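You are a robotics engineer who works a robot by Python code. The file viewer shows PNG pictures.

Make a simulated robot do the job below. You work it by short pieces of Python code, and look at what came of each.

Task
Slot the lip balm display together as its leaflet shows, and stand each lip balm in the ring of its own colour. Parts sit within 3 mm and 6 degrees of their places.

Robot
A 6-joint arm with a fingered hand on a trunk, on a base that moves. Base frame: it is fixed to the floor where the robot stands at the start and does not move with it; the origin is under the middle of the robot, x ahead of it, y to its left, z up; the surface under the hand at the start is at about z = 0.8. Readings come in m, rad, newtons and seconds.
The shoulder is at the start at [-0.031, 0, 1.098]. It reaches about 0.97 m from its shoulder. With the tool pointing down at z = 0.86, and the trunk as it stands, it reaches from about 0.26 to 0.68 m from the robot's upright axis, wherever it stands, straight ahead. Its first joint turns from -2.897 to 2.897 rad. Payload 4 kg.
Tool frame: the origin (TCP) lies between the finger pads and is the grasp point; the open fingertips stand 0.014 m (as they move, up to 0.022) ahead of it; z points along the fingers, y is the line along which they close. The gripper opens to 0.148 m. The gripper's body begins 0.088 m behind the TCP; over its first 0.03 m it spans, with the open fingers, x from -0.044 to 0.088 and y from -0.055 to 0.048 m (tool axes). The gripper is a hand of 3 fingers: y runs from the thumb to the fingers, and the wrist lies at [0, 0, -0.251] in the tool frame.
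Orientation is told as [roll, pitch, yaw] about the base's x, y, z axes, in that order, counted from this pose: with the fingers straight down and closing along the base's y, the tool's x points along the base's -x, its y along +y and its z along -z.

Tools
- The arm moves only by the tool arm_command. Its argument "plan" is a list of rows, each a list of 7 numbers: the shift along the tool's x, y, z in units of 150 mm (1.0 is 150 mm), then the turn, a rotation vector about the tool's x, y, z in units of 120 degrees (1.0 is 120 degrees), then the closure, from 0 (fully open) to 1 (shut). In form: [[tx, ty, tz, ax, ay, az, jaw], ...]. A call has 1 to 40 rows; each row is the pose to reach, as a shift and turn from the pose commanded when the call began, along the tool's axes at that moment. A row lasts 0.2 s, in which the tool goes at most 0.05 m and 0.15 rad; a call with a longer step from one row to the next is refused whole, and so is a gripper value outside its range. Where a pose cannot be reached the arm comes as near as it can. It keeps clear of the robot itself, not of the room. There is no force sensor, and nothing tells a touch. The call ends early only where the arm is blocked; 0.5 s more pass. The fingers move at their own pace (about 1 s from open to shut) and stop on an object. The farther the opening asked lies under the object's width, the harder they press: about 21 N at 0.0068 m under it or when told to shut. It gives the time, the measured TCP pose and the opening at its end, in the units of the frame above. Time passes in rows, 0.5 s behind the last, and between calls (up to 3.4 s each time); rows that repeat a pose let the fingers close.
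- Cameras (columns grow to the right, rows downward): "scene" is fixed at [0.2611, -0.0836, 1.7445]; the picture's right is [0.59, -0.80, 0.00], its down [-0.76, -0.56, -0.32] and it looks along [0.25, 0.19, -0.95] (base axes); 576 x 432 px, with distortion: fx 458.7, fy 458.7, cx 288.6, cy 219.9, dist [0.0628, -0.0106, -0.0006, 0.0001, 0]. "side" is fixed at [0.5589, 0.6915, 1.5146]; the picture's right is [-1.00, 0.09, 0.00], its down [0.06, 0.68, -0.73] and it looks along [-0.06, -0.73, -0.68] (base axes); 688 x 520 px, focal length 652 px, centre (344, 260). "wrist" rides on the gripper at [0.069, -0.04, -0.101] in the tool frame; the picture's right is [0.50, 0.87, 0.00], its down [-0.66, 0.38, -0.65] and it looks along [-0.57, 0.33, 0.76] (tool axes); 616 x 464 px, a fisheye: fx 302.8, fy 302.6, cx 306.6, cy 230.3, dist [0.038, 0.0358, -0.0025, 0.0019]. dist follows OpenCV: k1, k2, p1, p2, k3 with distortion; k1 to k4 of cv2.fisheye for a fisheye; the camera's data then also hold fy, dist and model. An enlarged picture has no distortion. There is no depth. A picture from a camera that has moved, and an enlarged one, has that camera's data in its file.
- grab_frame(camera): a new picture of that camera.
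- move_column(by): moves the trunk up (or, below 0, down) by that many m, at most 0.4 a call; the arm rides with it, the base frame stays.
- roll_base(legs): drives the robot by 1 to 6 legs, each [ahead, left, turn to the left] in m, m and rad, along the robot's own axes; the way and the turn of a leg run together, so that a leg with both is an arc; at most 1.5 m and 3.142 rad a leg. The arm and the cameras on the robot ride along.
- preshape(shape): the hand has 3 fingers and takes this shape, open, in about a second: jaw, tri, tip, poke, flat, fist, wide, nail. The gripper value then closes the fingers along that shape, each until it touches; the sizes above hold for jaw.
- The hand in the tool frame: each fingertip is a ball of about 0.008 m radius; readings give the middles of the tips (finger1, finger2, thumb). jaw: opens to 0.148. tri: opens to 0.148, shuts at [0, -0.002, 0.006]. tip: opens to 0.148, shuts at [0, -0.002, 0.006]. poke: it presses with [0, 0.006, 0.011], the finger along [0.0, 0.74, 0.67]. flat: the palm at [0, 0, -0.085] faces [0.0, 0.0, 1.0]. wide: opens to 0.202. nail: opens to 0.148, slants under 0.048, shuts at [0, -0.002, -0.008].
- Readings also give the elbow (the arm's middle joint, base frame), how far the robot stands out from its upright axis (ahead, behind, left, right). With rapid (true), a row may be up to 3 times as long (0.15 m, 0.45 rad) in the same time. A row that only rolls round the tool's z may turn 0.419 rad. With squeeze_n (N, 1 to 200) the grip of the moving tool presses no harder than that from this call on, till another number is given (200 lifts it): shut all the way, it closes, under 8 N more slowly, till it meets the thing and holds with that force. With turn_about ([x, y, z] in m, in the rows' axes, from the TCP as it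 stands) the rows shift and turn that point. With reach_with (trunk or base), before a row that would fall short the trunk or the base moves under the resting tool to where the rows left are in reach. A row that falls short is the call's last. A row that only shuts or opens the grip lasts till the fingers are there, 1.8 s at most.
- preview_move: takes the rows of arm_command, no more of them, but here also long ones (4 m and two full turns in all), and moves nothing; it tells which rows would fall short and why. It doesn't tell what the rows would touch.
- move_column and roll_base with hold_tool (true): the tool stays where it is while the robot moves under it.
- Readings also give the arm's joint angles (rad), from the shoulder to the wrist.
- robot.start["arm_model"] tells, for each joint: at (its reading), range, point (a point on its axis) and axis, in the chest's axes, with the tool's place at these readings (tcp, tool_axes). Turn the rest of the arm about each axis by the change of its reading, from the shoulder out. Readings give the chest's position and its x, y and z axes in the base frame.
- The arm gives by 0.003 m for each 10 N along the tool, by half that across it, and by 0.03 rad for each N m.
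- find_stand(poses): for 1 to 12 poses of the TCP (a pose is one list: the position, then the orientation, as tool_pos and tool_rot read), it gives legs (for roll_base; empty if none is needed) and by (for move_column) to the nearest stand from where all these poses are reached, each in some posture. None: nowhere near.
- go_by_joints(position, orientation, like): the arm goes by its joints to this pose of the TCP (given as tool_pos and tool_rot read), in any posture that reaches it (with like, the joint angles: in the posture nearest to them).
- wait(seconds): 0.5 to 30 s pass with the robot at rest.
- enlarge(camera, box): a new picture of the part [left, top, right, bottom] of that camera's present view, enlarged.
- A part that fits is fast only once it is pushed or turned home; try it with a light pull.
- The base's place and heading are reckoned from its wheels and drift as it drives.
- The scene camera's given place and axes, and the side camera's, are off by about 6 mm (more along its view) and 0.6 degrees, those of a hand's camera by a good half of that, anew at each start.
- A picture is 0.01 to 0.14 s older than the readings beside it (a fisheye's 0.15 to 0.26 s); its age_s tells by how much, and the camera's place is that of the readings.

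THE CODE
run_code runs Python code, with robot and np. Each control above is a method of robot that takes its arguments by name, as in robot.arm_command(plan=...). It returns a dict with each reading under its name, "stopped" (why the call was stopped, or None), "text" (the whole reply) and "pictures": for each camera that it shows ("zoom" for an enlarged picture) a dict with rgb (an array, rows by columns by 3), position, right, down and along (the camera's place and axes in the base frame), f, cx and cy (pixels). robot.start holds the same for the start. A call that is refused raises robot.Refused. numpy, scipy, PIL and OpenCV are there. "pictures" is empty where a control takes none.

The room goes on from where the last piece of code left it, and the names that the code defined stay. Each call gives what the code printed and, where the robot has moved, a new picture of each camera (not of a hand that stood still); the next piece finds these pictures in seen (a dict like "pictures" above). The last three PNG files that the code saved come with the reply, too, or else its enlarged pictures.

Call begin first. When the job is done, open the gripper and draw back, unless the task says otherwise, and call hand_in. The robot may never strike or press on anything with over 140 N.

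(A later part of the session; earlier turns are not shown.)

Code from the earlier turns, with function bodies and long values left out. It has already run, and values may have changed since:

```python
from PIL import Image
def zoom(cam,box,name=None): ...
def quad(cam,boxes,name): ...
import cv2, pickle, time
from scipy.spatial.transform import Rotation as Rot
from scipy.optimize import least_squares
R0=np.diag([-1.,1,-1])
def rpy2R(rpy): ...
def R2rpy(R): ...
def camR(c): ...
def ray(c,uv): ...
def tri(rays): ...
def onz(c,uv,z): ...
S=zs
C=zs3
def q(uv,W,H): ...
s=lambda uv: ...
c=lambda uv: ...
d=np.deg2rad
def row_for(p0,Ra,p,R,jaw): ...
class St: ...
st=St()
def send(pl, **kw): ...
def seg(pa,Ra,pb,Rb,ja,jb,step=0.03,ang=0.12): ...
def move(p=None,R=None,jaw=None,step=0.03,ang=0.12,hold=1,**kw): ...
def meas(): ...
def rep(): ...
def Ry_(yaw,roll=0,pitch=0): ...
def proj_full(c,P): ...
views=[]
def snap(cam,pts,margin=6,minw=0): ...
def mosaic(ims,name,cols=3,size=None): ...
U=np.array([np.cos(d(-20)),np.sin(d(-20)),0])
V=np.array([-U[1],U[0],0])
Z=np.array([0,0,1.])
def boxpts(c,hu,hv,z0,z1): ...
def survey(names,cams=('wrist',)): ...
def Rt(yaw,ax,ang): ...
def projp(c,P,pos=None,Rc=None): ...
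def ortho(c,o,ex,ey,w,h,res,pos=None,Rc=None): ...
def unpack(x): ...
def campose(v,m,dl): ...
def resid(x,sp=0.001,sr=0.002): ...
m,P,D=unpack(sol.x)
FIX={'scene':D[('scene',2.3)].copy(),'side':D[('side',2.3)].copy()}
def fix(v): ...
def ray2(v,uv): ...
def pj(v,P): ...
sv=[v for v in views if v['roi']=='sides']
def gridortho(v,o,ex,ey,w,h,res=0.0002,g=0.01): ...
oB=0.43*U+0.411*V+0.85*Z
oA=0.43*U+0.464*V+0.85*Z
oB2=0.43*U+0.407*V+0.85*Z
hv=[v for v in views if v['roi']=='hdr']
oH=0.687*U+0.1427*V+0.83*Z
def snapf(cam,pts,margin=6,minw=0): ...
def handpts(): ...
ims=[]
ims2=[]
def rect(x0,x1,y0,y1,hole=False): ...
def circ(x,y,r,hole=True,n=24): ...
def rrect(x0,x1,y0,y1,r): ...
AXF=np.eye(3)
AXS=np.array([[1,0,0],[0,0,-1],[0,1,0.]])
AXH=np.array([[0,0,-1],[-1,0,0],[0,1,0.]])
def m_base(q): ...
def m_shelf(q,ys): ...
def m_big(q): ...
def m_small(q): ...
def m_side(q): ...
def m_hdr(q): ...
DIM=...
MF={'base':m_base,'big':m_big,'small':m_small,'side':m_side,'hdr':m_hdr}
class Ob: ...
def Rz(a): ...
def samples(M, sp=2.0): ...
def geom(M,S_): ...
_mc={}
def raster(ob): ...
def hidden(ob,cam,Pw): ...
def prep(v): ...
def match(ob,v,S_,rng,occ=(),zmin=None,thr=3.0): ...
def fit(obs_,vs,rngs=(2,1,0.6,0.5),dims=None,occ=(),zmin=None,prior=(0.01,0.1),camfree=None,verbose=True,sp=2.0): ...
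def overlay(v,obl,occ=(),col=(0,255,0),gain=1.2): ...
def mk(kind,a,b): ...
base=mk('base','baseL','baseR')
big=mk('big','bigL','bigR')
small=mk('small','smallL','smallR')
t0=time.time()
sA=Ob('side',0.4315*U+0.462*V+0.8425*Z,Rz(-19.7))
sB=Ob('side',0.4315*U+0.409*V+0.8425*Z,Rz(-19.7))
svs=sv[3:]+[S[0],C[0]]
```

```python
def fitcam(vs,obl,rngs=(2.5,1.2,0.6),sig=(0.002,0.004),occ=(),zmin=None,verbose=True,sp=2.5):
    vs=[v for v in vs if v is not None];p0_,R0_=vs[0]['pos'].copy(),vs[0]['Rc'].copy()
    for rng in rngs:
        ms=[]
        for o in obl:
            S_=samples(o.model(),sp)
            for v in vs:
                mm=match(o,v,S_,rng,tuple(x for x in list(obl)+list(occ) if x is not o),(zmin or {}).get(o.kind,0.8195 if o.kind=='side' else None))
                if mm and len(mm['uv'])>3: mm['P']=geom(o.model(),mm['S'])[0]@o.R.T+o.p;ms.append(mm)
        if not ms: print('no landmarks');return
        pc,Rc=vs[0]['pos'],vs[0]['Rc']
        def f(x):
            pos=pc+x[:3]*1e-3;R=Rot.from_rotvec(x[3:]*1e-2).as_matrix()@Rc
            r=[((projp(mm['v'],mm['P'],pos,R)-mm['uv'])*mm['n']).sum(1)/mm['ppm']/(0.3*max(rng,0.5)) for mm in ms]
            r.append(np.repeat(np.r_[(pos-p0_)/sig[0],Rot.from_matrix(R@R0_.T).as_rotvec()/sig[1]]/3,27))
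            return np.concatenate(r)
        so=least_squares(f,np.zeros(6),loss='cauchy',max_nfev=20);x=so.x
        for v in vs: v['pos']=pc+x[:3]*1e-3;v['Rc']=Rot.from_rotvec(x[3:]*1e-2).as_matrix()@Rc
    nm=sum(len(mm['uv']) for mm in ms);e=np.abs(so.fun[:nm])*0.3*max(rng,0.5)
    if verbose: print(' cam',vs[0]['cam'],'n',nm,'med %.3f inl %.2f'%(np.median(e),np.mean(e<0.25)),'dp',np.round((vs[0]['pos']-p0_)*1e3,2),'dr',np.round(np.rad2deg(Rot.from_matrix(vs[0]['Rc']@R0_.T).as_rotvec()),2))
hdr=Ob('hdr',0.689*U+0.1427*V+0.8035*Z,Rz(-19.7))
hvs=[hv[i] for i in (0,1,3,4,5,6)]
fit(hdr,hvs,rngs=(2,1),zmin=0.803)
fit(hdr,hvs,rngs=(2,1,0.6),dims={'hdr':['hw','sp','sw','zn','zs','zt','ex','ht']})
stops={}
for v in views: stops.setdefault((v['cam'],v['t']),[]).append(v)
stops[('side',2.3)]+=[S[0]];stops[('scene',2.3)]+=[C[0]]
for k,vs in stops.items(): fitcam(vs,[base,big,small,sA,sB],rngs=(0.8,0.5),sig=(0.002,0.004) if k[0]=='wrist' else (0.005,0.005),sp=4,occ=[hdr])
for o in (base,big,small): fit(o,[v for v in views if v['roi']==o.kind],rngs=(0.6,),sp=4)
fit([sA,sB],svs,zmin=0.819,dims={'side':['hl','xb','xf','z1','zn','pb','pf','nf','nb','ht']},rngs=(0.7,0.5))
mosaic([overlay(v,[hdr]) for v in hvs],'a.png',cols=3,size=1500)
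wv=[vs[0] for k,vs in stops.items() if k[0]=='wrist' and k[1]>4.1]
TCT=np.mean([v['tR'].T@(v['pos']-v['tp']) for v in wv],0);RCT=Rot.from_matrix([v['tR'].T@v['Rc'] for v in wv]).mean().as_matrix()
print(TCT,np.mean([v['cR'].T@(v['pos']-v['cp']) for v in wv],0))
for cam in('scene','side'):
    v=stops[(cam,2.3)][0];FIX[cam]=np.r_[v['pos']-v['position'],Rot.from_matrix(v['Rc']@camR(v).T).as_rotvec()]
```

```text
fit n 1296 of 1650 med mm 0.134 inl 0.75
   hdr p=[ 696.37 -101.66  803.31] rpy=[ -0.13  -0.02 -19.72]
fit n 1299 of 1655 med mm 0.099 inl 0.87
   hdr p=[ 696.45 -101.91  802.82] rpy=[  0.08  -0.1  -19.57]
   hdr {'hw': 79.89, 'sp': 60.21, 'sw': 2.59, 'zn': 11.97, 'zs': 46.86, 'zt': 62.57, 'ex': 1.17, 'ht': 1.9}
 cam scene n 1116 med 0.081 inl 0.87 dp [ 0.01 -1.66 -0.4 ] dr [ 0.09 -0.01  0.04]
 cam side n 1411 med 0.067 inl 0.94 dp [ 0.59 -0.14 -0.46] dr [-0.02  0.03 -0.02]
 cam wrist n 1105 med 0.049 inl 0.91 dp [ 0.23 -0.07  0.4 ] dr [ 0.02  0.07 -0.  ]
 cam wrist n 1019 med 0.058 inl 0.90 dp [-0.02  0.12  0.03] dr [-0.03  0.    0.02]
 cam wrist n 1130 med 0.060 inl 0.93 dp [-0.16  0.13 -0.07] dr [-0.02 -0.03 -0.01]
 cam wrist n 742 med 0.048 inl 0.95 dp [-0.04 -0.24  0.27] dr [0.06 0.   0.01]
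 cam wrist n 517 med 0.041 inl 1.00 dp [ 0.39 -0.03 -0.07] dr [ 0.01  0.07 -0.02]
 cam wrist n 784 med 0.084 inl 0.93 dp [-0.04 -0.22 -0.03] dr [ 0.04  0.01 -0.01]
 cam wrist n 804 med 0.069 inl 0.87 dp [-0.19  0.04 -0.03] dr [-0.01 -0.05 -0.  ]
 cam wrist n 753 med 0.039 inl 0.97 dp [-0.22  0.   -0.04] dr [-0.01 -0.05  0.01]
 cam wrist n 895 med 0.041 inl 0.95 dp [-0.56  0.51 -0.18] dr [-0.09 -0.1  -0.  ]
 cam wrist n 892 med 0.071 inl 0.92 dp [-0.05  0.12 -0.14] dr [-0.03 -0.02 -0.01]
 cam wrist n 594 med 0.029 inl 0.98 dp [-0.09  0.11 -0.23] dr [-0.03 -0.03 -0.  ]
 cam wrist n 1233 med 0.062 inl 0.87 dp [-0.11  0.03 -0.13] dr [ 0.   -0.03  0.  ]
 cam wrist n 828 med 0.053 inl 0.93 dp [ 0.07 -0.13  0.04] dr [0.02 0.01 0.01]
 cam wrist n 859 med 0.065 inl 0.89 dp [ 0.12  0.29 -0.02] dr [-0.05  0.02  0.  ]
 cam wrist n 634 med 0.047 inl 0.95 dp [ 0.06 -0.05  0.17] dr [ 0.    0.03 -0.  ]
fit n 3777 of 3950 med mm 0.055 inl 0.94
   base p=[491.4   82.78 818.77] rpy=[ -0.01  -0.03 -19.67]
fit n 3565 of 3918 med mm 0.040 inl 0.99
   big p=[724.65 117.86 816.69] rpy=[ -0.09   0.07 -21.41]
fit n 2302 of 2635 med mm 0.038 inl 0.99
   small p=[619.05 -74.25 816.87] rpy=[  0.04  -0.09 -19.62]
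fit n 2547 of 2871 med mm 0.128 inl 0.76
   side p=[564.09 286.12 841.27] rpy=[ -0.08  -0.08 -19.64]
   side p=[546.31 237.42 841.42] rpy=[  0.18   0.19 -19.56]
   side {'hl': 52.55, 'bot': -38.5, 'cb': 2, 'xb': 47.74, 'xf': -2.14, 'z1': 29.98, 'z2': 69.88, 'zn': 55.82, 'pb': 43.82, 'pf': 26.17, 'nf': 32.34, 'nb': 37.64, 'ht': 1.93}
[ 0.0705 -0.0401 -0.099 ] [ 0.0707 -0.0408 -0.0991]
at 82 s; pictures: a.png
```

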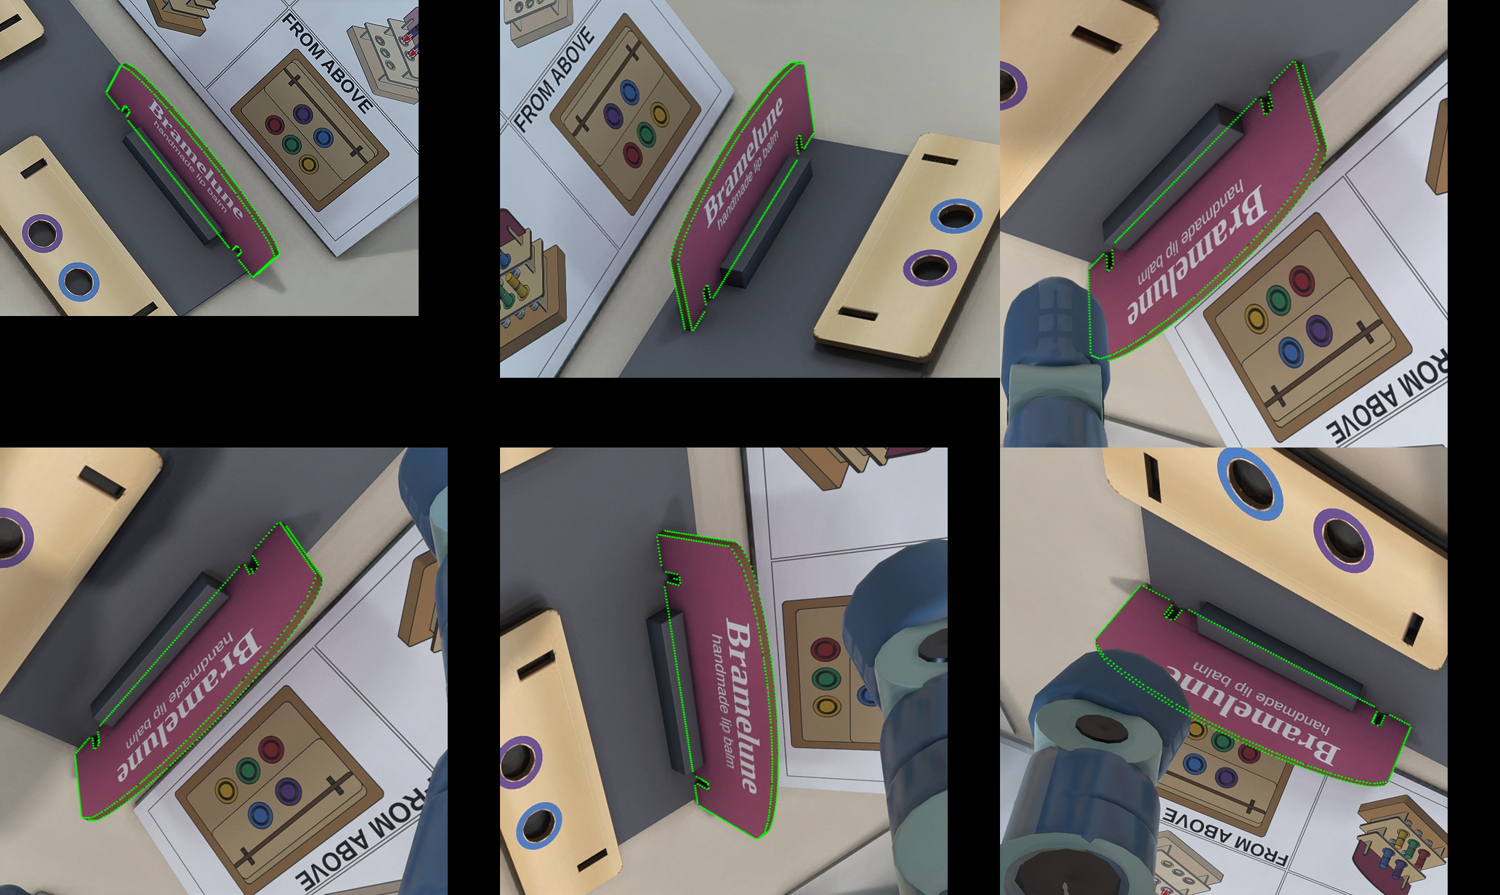

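```python
U=base.R[:,0].copy();U[2]=0;U/=np.linalg.norm(U);V=np.cross(Z,U);YAW=np.rad2deg(np.arctan2(U[1],U[0]));BR=np.stack([U,V,Z],1);B0=base.p.copy()
def toB(p): return (np.array(p)-B0)@BR*1e3
def frB(q): return B0+BR@(np.array(q,float)*1e-3)
def obpts(o):
    M=o.model();L=M['loops'][0];return np.concatenate([np.c_[L,np.full(len(L),cc)] for cc in M['c']])@M['ax'].T*1e-3@o.R.T+o.p
def look(obl,cam='wrist',margin=8):
    return [z for z in [snapf(cam,obpts(o) if isinstance(o,Ob) else o,margin) for o in obl] if z is not None]
def toolof(v):
    R=v['Rc']@RCT.T;return v['pos']-R@TCT,R
def rB(R): return np.round(np.rad2deg(Rot.from_matrix(R).as_rotvec())@BR,2)
def locate(obl,occ=(),verbose=False):
    vs=look(obl);fitcam(vs,obl,occ=occ,verbose=verbose);return toolof(vs[0])+(vs,)
p1=frB([19,-57,75])
move(p1+[0,0,0.05],Ry_(YAW),jaw=0.85);move(p1,hold=3)
def tst(dq):
    move(st.p+BR@np.array(dq)*1e-3,hold=2)
    p,R,vs=locate([base]);pm,Rm=meas()
    print(dq,'true-cmd',np.round(toB(p)-toB(st.p),2),rB(R@st.R.T),'read-cmd',np.round(toB(pm)-toB(st.p),1),'joints',st.r['joint angles'])
for dq in [(0,0,0),(0,.5,0),(0,.5,0),(0,.5,0),(0,-.5,0),(0,-.5,0),(0,-1,0),(1,0,0),(1,0,0),(-1,0,0),(-1,0,0),(0,0,-5),(0,0,-5),(0,0,-5),(0,0,5),(0,0,10)]: tst(dq)
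```

```text
(0, 0, 0) true-cmd [-3.79  2.25  1.03] [ 0.06 -0.12  0.08] read-cmd [-5.2  2.6  0.9] joints [0.314, 0.291, 0.0, 2.154, 0.091, 0.548, -1.621]
(0, 0.5, 0) true-cmd [-2.8   1.17  1.27] [ 0.01 -0.06  0.08] read-cmd [-3.3  0.9  1.8] joints [0.316, 0.293, 0.0, 2.152, 0.091, 0.55, -1.623]
(0, 0.5, 0) true-cmd [-1.23  1.06  0.3 ] [ 0.   -0.07  0.09] read-cmd [-1.8  1.6  0.3] joints [0.316, 0.298, 0.0, 2.147, 0.091, 0.55, -1.621]
(0, 0.5, 0) true-cmd [-0.06  0.65  0.31] [ 0.02 -0.12  0.08] read-cmd [-0.8  1.   0.3] joints [0.316, 0.298, 0.0, 2.145, 0.091, 0.55, -1.621]
(0, -0.5, 0) true-cmd [-0.54  1.04  0.4 ] [ 0.01 -0.06  0.08] read-cmd [0.6 0.4 1. ] joints [0.318, 0.3, 0.0, 2.142, 0.091, 0.552, -1.623]
(0, -0.5, 0) true-cmd [-0.19 -0.01  0.34] [ 0.02 -0.07  0.08] read-cmd [-1.   0.5  1. ] joints [0.319, 0.3, 0.0, 2.143, 0.091, 0.552, -1.627]
(0, -1, 0) true-cmd [ 0.11 -0.36  1.42] [ 0.02 -0.12  0.08] read-cmd [-0.3 -0.2  2. ] joints [0.323, 0.298, 0.0, 2.142, 0.093, 0.555, -1.63]
(1, 0, 0) true-cmd [-0.17 -0.85  0.35] [ 0.01 -0.07  0.09] read-cmd [-1.8 -1.2  0. ] joints [0.325, 0.302, 0.0, 2.14, 0.093, 0.553, -1.632]
(1, 0, 0) true-cmd [ 0.3  -0.65  0.45] [-0.02 -0.08  0.08] read-cmd [-0.  -1.6  0.3] joints [0.323, 0.304, 0.0, 2.135, 0.091, 0.555, -1.63]
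(-1, 0, 0) true-cmd [-0.13 -0.91  0.45] [ 0.02 -0.14  0.08] read-cmd [-1.5 -2.   0.5] joints [0.325, 0.302, 0.0, 2.14, 0.093, 0.553, -1.632]
(-1, 0, 0) true-cmd [ 0.05 -0.35  0.43] [ 0.02 -0.1   0.08] read-cmd [-0.2  0.1  0.4] joints [0.323, 0.3, 0.0, 2.142, 0.093, 0.552, -1.63]
(0, 0, -5) true-cmd [ 0.13 -0.4  -0.14] [ 0.06 -0.06  0.08] read-cmd [0.9 0.2 0.8] joints [0.323, 0.312, 0.0, 2.143, 0.094, 0.538, -1.632]
(0, 0, -5) true-cmd [-0.6   0.11  0.61] [ 0.07 -0.13  0.07] read-cmd [-0.8  0.1  0.7] joints [0.321, 0.323, 0.0, 2.147, 0.096, 0.525, -1.634]
(0, 0, -5) true-cmd [-0.78 -0.94  0.31] [ 0.03 -0.04  0.1 ] read-cmd [-0.3 -0.4  0. ] joints [0.323, 0.333, 0.0, 2.15, 0.098, 0.511, -1.637]
(0, 0, 5) true-cmd [-0.21 -0.12  0.63] [ 0.04 -0.18  0.07] read-cmd [ 0.5 -0.9  1.7] joints [0.321, 0.321, 0.0, 2.147, 0.094, 0.527, -1.632]
(0, 0, 10) true-cmd [-0.87 -1.    1.79] [ 0.04 -0.2   0.09] read-cmd [-0.3 -1.1  2.6] joints [0.323, 0.297, 0.0, 2.143, 0.093, 0.555, -1.63]
at 96 s; pictures: scene, wrist, side, 303_zoom.png, 306_zoom.png, 309_zoom.png
```

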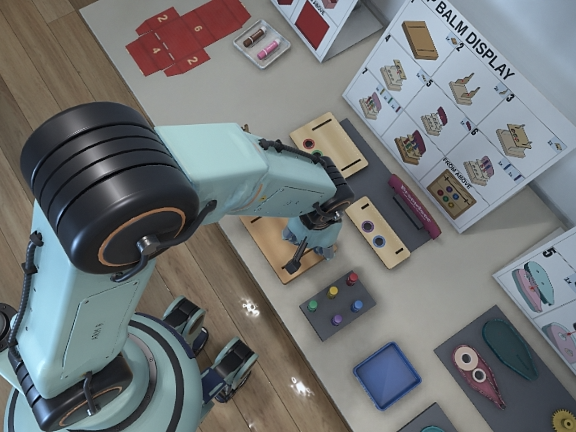

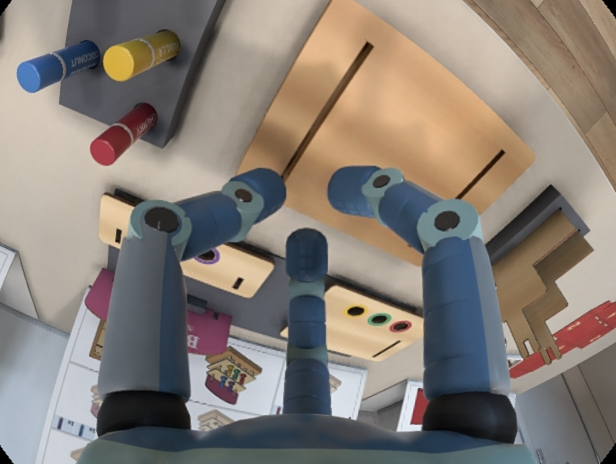

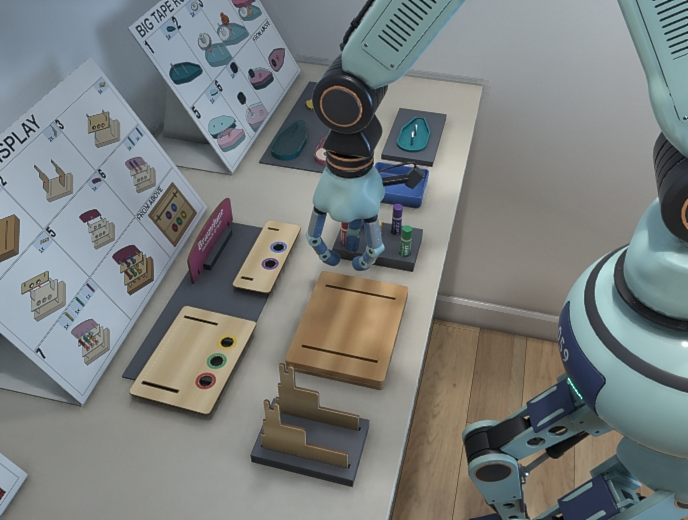

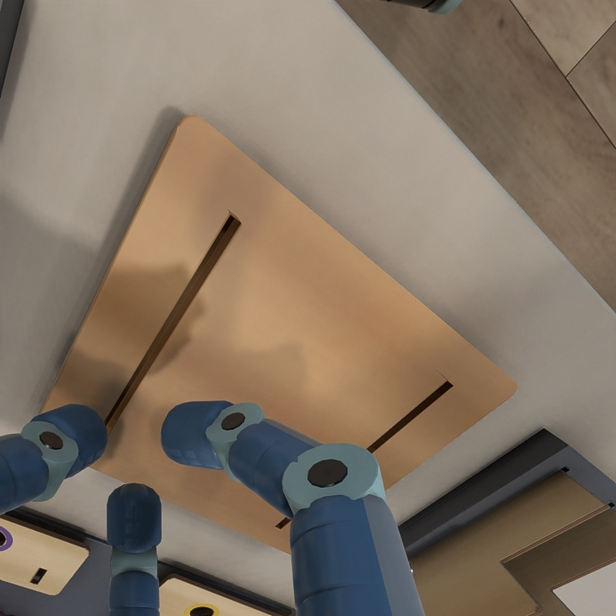

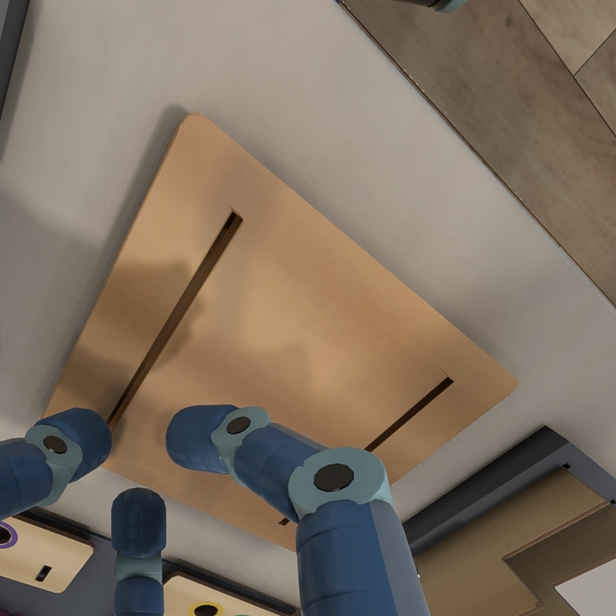

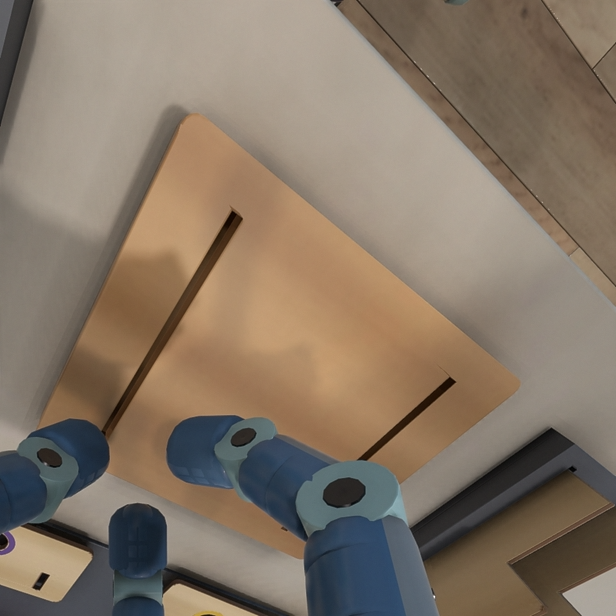

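```python
def slow(p=None,R=None,jaw=None,hold=2,fast=0.025,**kw):
    """move that slows down towards its end"""
    p=st.p if p is None else np.array(p,float); R=st.R if R is None else R; jaw=st.jaw if jaw is None else jaw
    L=np.linalg.norm(p-st.p);rv=Rot.from_matrix(st.R.T@R).as_rotvec();Le=max(L,np.linalg.norm(rv)*0.2,1e-6)
    rem=[0.0];stp=0.001
    while rem[-1]+stp<Le: rem.append(rem[-1]+stp);stp=min(stp*1.5,fast)
    fr=[1-r_/Le for r_ in rem[::-1]]
    pl=[(st.p+(p-st.p)*f,st.R@Rot.from_rotvec(rv*f).as_matrix(),st.jaw+(jaw-st.jaw)*f) for f in fr]+[(p,R,jaw)]*hold
    return send(pl,**kw)
def blank(): Image.new('RGB',(8,8)).save('a.png')
move(frB([19,-57,190]),hold=0)
G=np.array([19,3.3,24])*1e-3
gB=sB.p+BR@G
slow([gB[0],gB[1],0.96],Ry_(YAW),jaw=0.65);rep()
slow(gB+[0,0,0.025]);rep()
p,R,vs=locate([sB,sA,base],verbose=True);print('true-cmd',toB(p)-toB(st.p),rB(R@st.R.T))
o=look([sB],'side',30)
mosaic([overlay(v,[sA,sB,base]) for v in vs[:2]+o],'a.png',size=1500)
```

```text
t 100.9 cmd [0.5653 0.2341 0.96  ] [  0.       0.     -19.6659] err mm [-0.   1.8 -0.1] deg [-0.02 -0.05  0.13] gap 0.0512 chestz 1.1023
t 103.2 cmd [0.5653 0.2341 0.8904] [  0.       0.     -19.6659] err mm [-0.2  0.2 -0.2] deg [-0.02 -0.05  0.13] gap 0.0512 chestz 1.1023
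 cam wrist n 838 med 0.111 inl 0.87 dp [-0.61  0.13  0.08] dr [-0.19 -0.03 -0.07]
true-cmd [ 0.0854 -0.4032 -0.2574] [-0.11 -0.17  0.04]
at 103 s; pictures: scene, wrist, side, a.png
```

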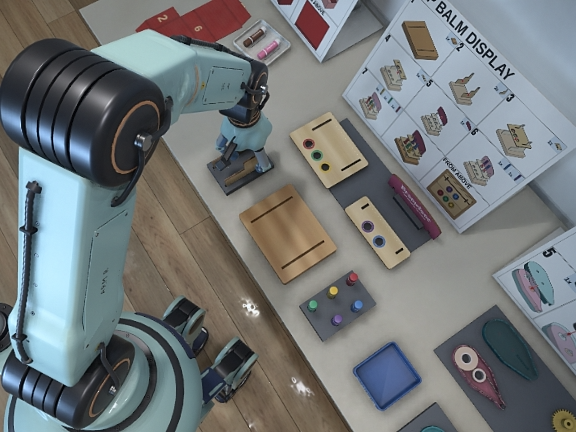

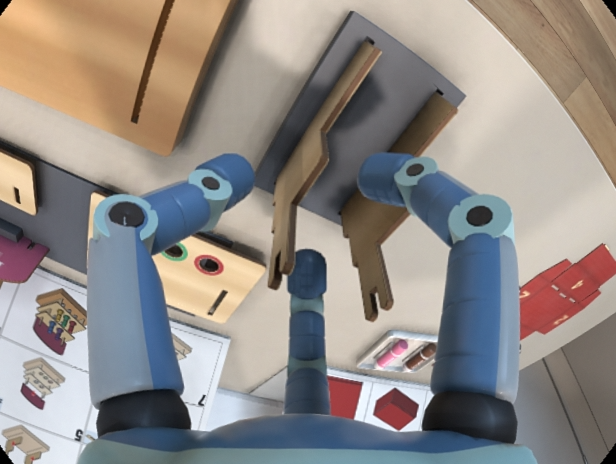

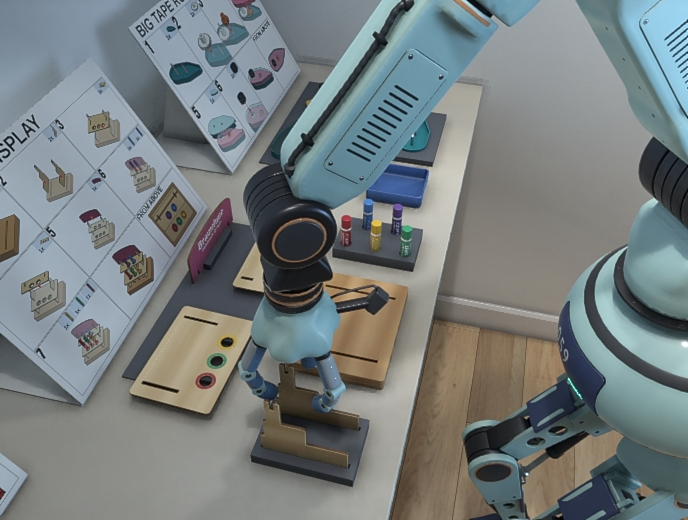

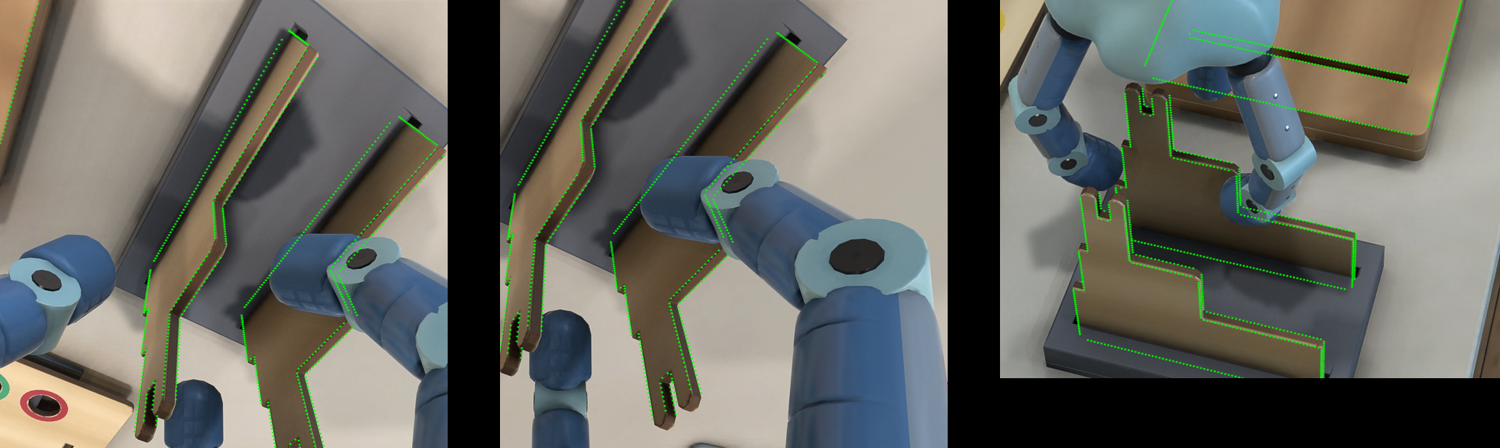

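```python
slow(gB);
move(jaw=0.8,hold=1)
send([(st.p,st.R,j) for j in (0.84,0.87,0.9,0.95,1.0,1.0,1.0)],squeeze_n=14);rep();print(st.r['fingertips'])
p,R,vs=locate([sA,base],occ=[sB],verbose=True);print('true-cmd',toB(p)-toB(st.p),rB(R@st.R.T))
vs=look([sB]);fitcam(vs+look([sA,base]),[sA,base],occ=[sB])
o=look([sB],'side',20)+look([sB],'scene',10)
print(sB);fit(sB,vs+o,zmin=0.8195,occ=[sA])
mosaic([overlay(v,[sA,sB]) for v in vs+o],'a.png',size=1500)
```

```text
t 109.0 cmd [0.5653 0.2341 0.8654] [  0.       0.     -19.6659] err mm [-1.9  0.8  0.6] deg [-0.13 -0.02  0.13] gap 0.0119 chestz 1.1023
[[0.0074, 0.0043, 0.0026], [-0.0059, 0.0042, 0.0029], [-0.0008, -0.0109, 0.0044]]
 cam wrist n 368 med 0.087 inl 0.91 dp [-0.15  0.24  0.19] dr [ 0.04 -0.04  0.02]
true-cmd [-1.6057 -0.4056  0.3129] [-0.08 -0.13  0.04]
 cam wrist n 496 med 0.098 inl 0.89 dp [-0.25  0.25  0.15] dr [ 0.03 -0.08  0.02]
side p=[546.31 237.42 841.42] rpy=[  0.18   0.19 -19.56]
fit n 319 of 586 med mm 0.107 inl 0.90
   side p=[546.18 237.26 841.76] rpy=[  1.49  -0.33 -19.51]
at 109 s; pictures: scene, wrist, side, a.png
```

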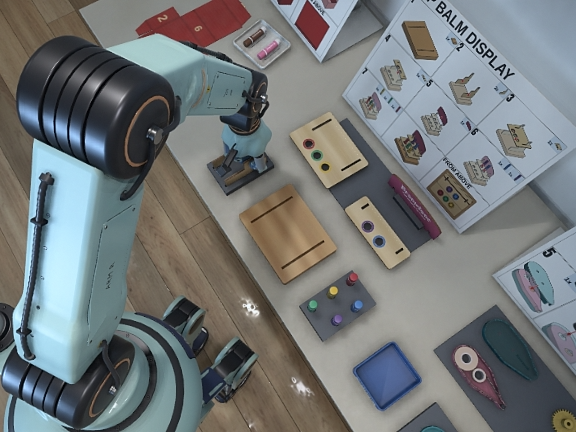

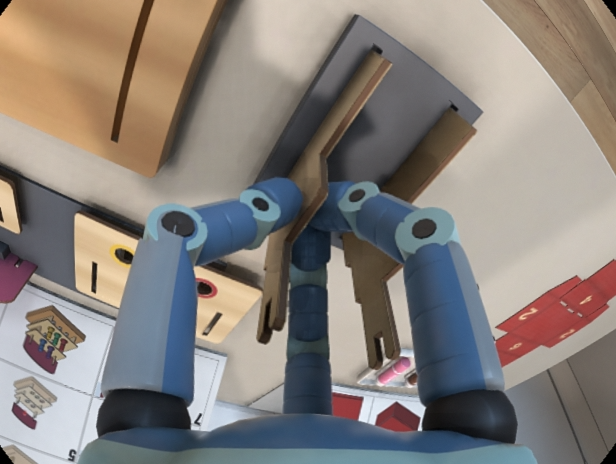

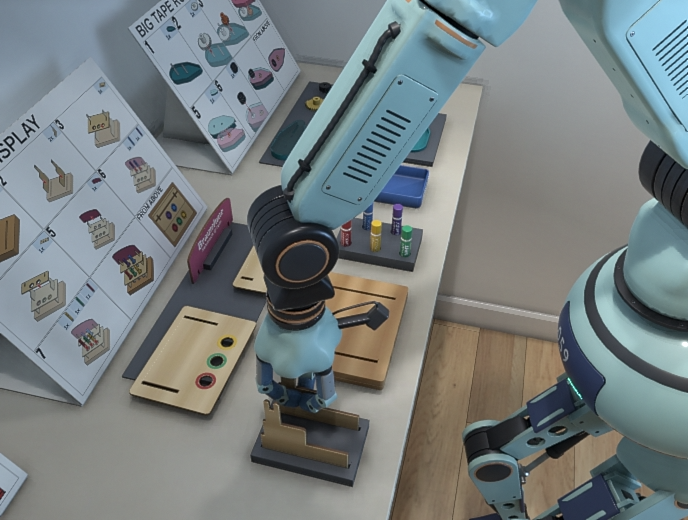

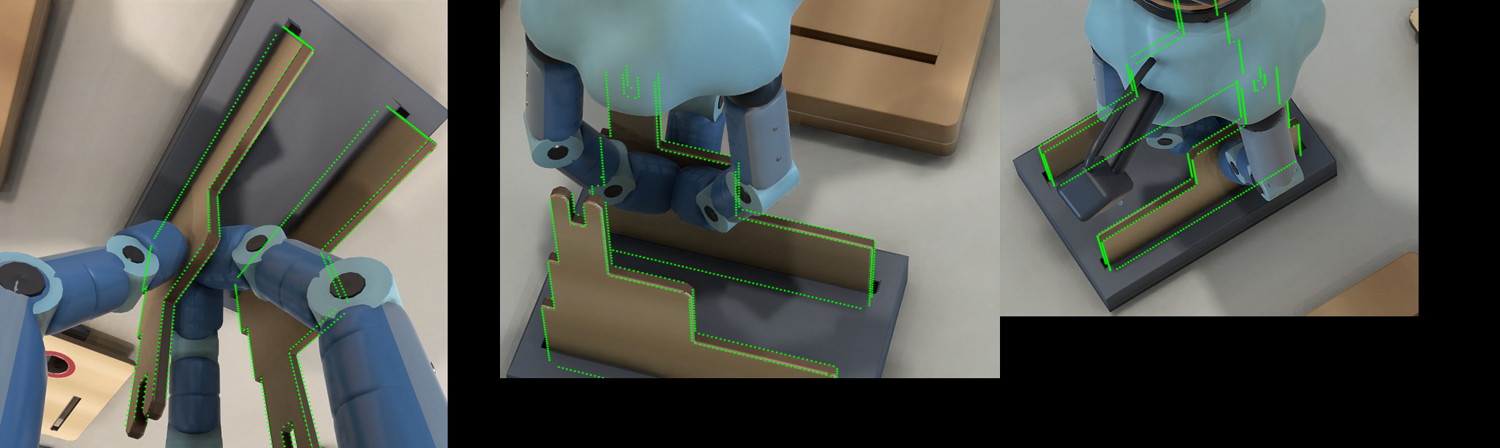

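```python
def attach(o,p,R): o.hp=R.T@(o.p-p);o.hR=R.T@o.R
def place(o,p,R): o.p=p+R@o.hp;o.R=R@o.hR
attach(sB,p,R)
move(st.p+[0,0,0.018],step=0.003,hold=0);slow(st.p+[0,0,0.025]);rep()
def track(o,land,cams=('side','scene'),rngs=(2.5,1.2,0.6),dims=None,zmin=None,extra=(),verbose=False,occ=(),prior=(0.01,0.1)):
    vs=look(land);pt,Rt_=toolof(vs[0]) if vs else meas();place(o,pt,Rt_)
    vo=look([o]+list(extra))
    if land: fitcam(vs+vo,land,occ=[o]+list(occ),verbose=verbose)
    pt,Rt_=toolof(vo[0]);place(o,pt,Rt_)
    fo=[]
    for cam in cams: fo+=look([o],cam,8)
    ms=fit(o,vs+vo+fo,rngs=rngs,dims=dims,zmin=zmin,occ=list(land)+list(occ),verbose=verbose or bool(dims),prior=prior)
    attach(o,pt,Rt_);track.vs=vo+fo;track.tool=(pt,Rt_);track.land=vs;track.ms=ms
    print(' B-frame',np.round(toB(o.p),2),'rot',rB(o.R@BR.T),'| in hand',np.round(o.hp*1e3,2),np.round(np.rad2deg(Rot.from_matrix(o.hR@o.h0.T).as_rotvec()),2) if hasattr(o,'h0') else '','| true-cmd',np.round(toB(pt)-toB(st.p),2))
    return vo+fo
sB.h0=R0.copy()
vv=track(sB,[sA,base],rngs=(3,1.5,0.8,0.6),dims={'side':['bot']},verbose=True)
mosaic([overlay(v,[sB],[sA]) for v in vv]+vv,'a.png',size=1500)
```

```text
t 112.5 cmd [0.5653 0.2341 0.9084] [  0.       0.     -19.6659] err mm [-0.8 -0.5 -0. ] deg [-0.02 -0.05  0.13] gap 0.0125 chestz 1.1023
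 cam wrist n 596 med 0.117 inl 0.80 dp [ 1.21 -0.32 -0.5 ] dr [-0.05  0.05 -0.13]
fit n 640 of 947 med mm 0.076 inl 0.89
   side p=[547.47 236.31 883.75] rpy=[  1.59  -0.52 -19.97]
   side {'hl': 52.55, 'bot': -38.29, 'cb': 2, 'xb': 47.74, 'xf': -2.14, 'z1': 29.98, 'z2': 69.88, 'zn': 55.82, 'pb': 43.82, 'pf': 26.17, 'nf': 32.34, 'nb': 37.64, 'ht': 1.93}
 B-frame [  1.13 163.44  64.97] rot [ 1.59 -0.52 -0.3 ] | in hand [17.27 -3.59 23.8 ] [-1.7  -0.45  0.28] | true-cmd [-0.3  -0.32 -0.86]
at 113 s; pictures: scene, wrist, side, a.png
```

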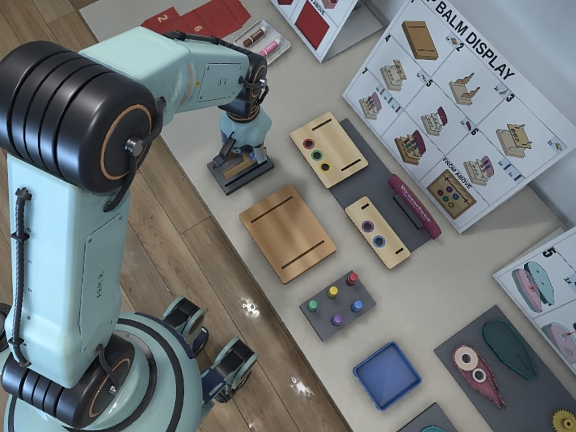

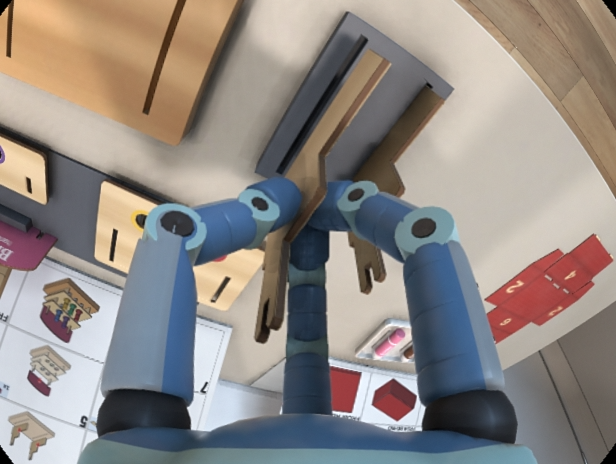

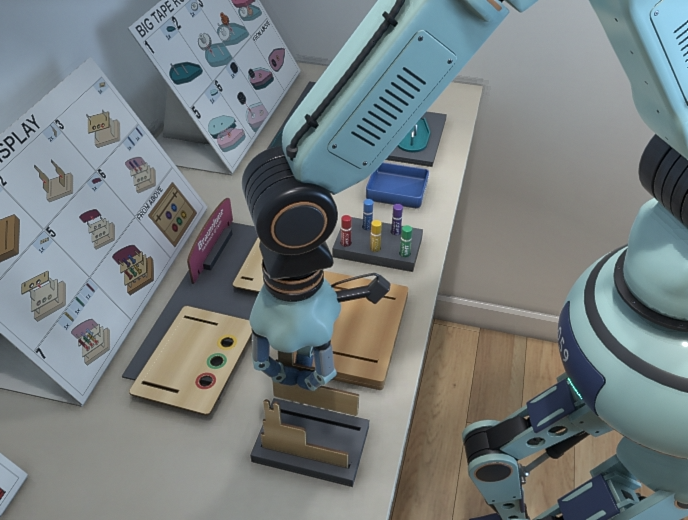

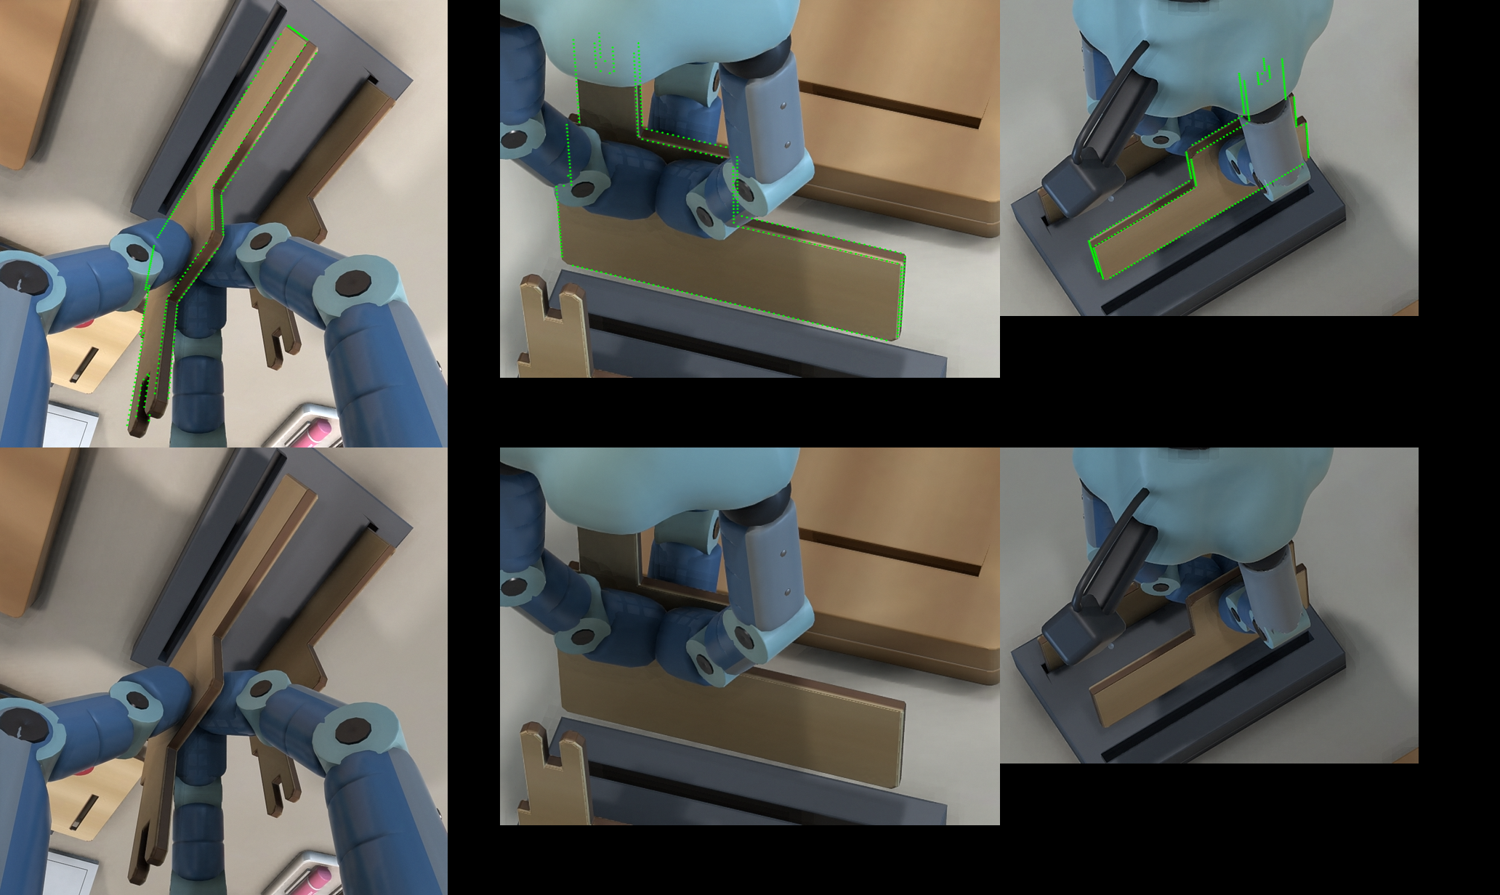

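```python
DIM['side']['cb']=1.0
def Rb(rx=0,ry=0,rz=0): return BR@Rot.from_euler('xyz',np.deg2rad([rx,ry,rz])).as_matrix()
def cmd_for(o,pd,Rd,usetrue=True):
    dR=Rd@o.R.T;return pd+dR@(st.p-o.p),dR@st.R
def nominal_for(o,pd,Rd):
    R=Rd@o.hR.T;return pd-R@o.hp,R
def pose_by(ptlocal,ptB,Rd): return frB(ptB)-Rd@(np.array(ptlocal)*1e-3),Rd
def ptB(o,q): return np.round(toB(o.p+o.R@(np.array(q)*1e-3)),2)
FC=[-52.5,0,-38.3];BC=[52.5,0,-38.3]
pd,Rd=pose_by(FC,[-52.3,-60,8],Rb(0,-2,0))
pc,Rc=nominal_for(sB,pd,Rd)
move(st.p+[0,0,0.01],hold=0)
move([pc[0],pc[1],st.p[2]],Rc,hold=0,step=0.025);slow(pc);rep()
vv=track(sB,[base],verbose=True);print(ptB(sB,FC),ptB(sB,BC))
mosaic([overlay(v,[sB,base]) for v in vv],'a.png',size=1500)
```

```text
t 117.3 cmd [0.4872 0.0252 0.891 ] [ -1.7072  -1.5459 -19.3932] err mm [-0.6  0.6  0.5] deg [-0.17  0.24 -0.15] gap 0.0119 chestz 1.1023
 cam wrist n 334 med 0.040 inl 0.99 dp [-0.3  -0.14 -1.5 ] dr [ 0.11 -0.05 -0.04]
fit n 627 of 994 med mm 0.095 inl 0.76
   side p=[470.38  27.39 867.4 ] rpy=[  1.22  -1.51 -19.99]
 B-frame [ -1.16 -59.23  48.63] rot [ 1.22 -1.51 -0.31] | in hand [17.27 -2.46 23.58] [-3.05 -0.14  0.48] | true-cmd [ 0.1  -0.35  0.27]
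[-52.63 -58.12   8.96] [ 52.33 -58.73  11.73]
at 117 s; pictures: scene, wrist, side, a.png
```

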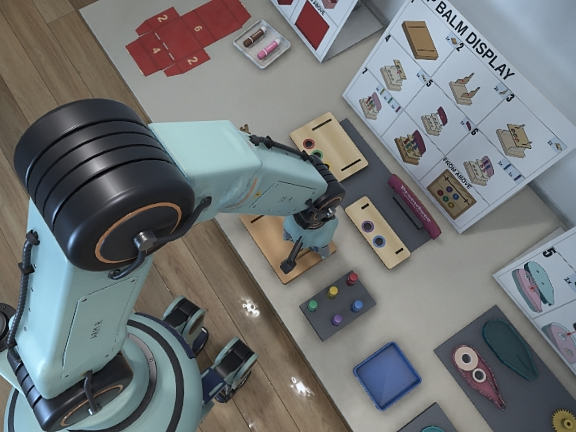

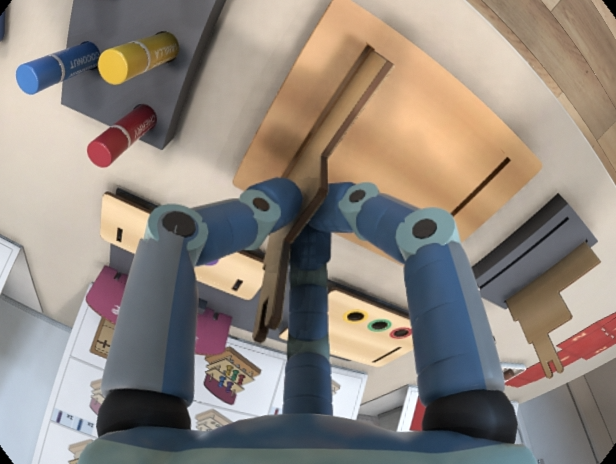

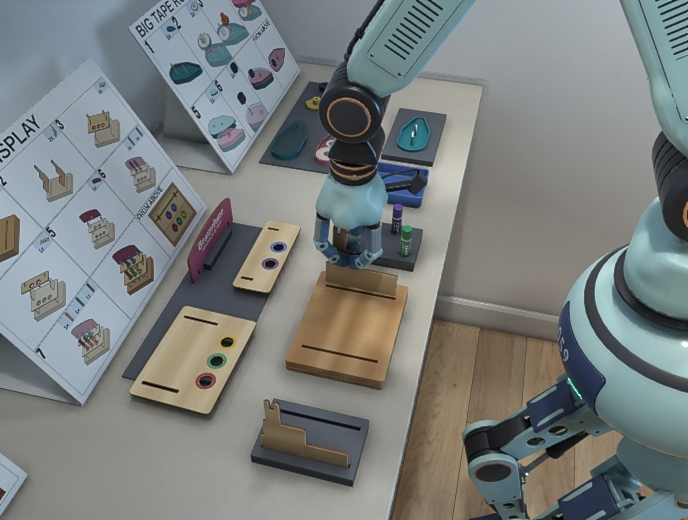

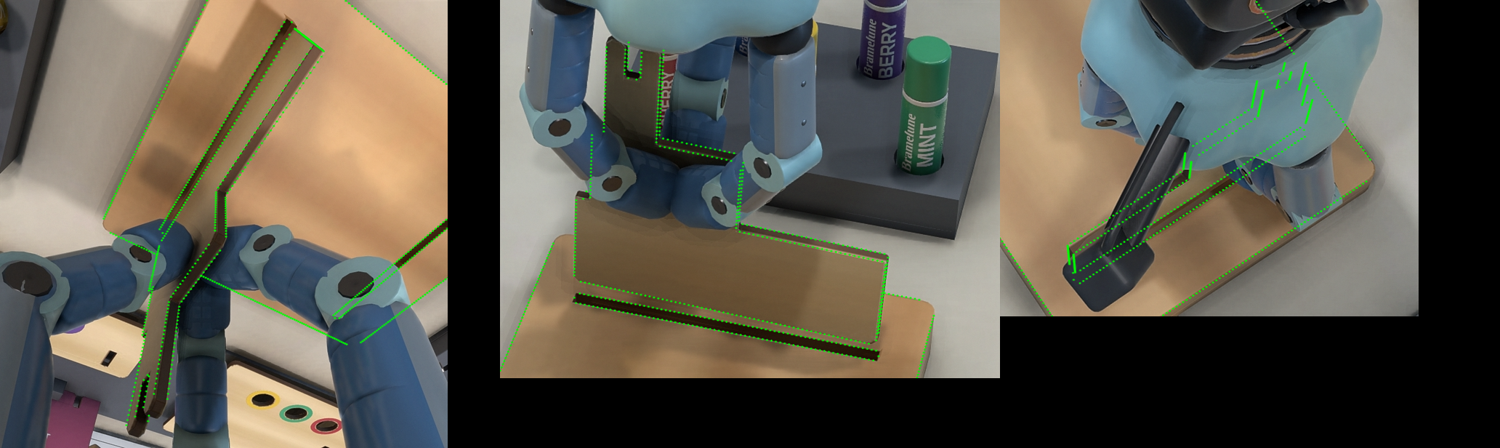

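```python
move(hold=3)
cpts=np.array([frB([x,y,z]) for x in(-58,-25) for y in(-68,-52) for z in(0,25)])
vv=track(sB,[base],extra=[cpts],verbose=True);print(ptB(sB,FC),ptB(sB,BC))
mosaic([overlay(vv[1],[sB,base]),vv[1]],'a.png',size=1500)
```

```text
cam wrist n 360 med 0.047 inl 0.99 dp [-0.53 -0.22 -1.41] dr [ 0.12 -0.06 -0.02]
fit n 668 of 1038 med mm 0.092 inl 0.81
   side p=[470.32  27.39 867.41] rpy=[  1.22  -1.47 -20.01]
 B-frame [ -1.21 -59.26  48.63] rot [ 1.22 -1.47 -0.33] | in hand [17.2  -2.41 23.68] [-3.03 -0.1   0.52] | true-cmd [-0.02 -0.42  0.38]
[-52.72 -58.13   8.99] [ 52.24 -58.77  11.71]
at 118 s; pictures: scene, wrist, side, a.png
```

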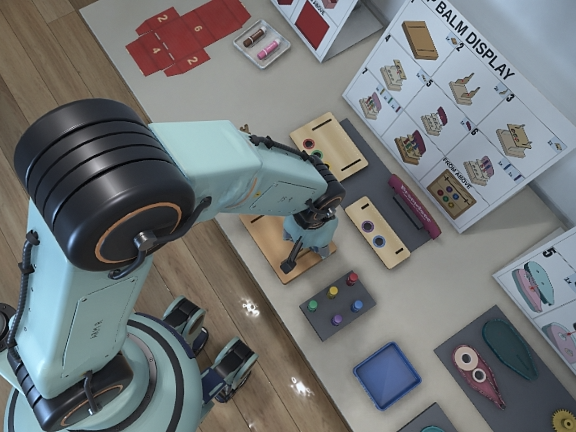

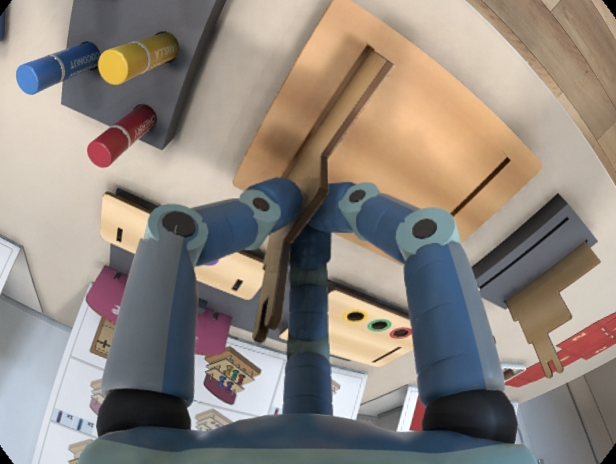

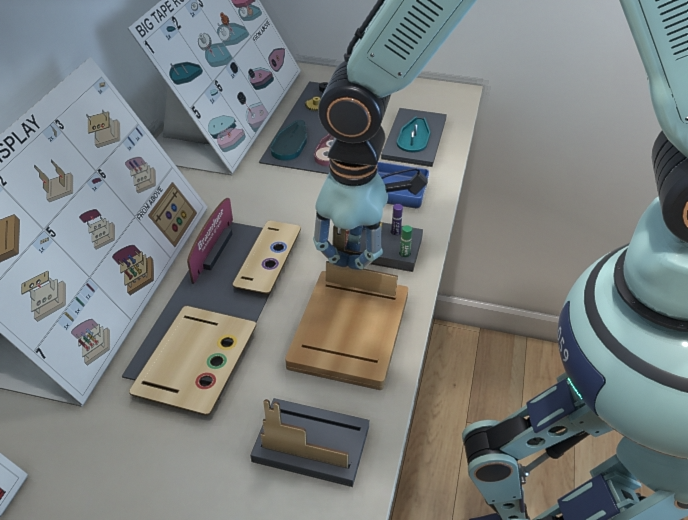

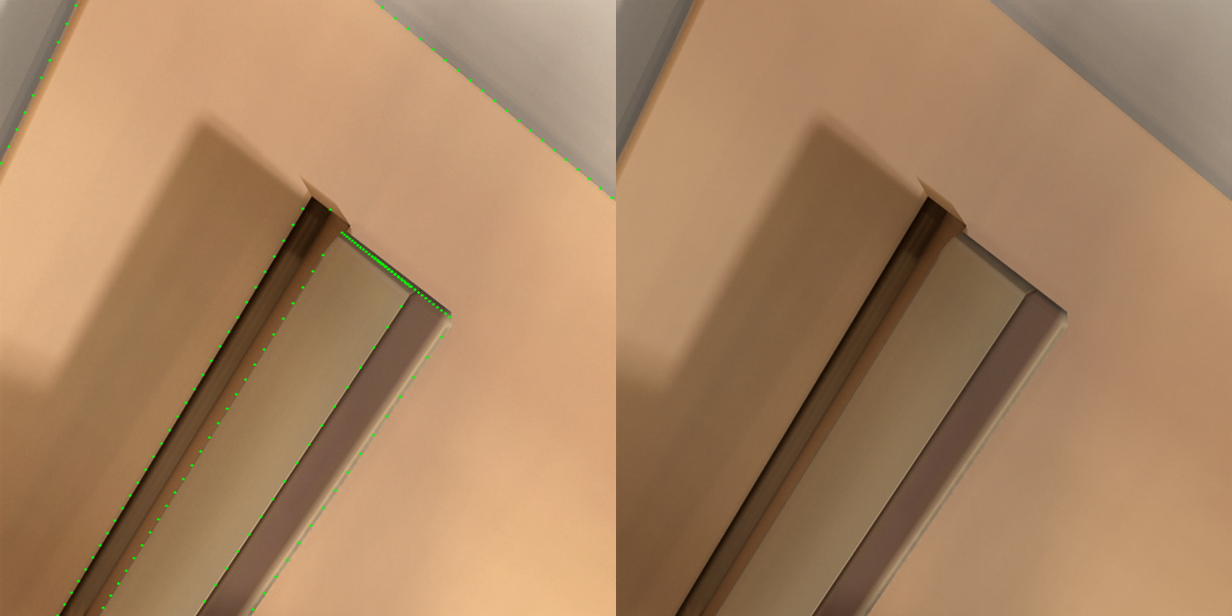

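```python
def servo(o,ptl,ptb,Rd,land,tol=0.25,n=4,pts=(),wz=0.4,rot=True,**kw):
    for i in range(n):
        pd,_=pose_by(ptl,ptb,Rd if rot else o.R);pc,Rc=cmd_for(o,pd,Rd if rot else o.R)
        slow(pc,Rc,hold=2)
        vv=track(o,land,rngs=(1.5,0.8,0.5),**kw);e=ptB(o,ptl)-ptb
        print('   pts',[ptB(o,q) for q in (ptl,)+tuple(pts)])
        if np.abs(e*[0.6,1,wz]).max()<tol: break
    return vv
vv=servo(sB,FC,np.array([-52.4,-60,2.0]),Rb(0,-2,0),[base],pts=[BC],extra=[cpts])
mosaic([overlay(v,[sB,base]) for v in vv[:3]],'a.png',size=1500)
```

```text
B-frame [ -1.71 -60.    41.82] rot [ 0.24 -1.81  0.12] | in hand [17.34 -2.42 23.7 ] [-2.98  0.1   0.53] | true-cmd [-0.35 -0.48  0.13]
   pts [array([-52.99, -59.95,   1.86]), array([ 51.96, -59.73,   5.21])]
 B-frame [ -0.75 -59.14  41.92] rot [-0.04 -2.33  0.2 ] | in hand [17.38 -2.41 23.66] [-3.01  0.03  0.55] | true-cmd [ 0.08  0.46 -0.02]
   pts [array([-51.66, -59.35,   1.5 ]), array([ 53.26, -58.98,   5.81])]
 B-frame [ -1.4  -60.14  41.76] rot [-0.05 -2.23  0.13] | in hand [17.29 -2.42 23.65] [-2.97  0.19  0.51] | true-cmd [-0.31  0.35 -0.29]
   pts [array([-52.38, -60.3 ,   1.43]), array([ 52.55, -60.05,   5.55])]
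 B-frame [ -1.78 -60.05  41.95] rot [-0.16 -1.54 -0.39] | in hand [17.43 -2.43 23.62] [-2.98  0.14  0.52] | true-cmd [-0.46  0.27 -0.63]
   pts [array([-53.25, -59.82,   2.24]), array([ 51.72, -60.51,   5.09])]
at 122 s; pictures: scene, wrist, side, a.png
```

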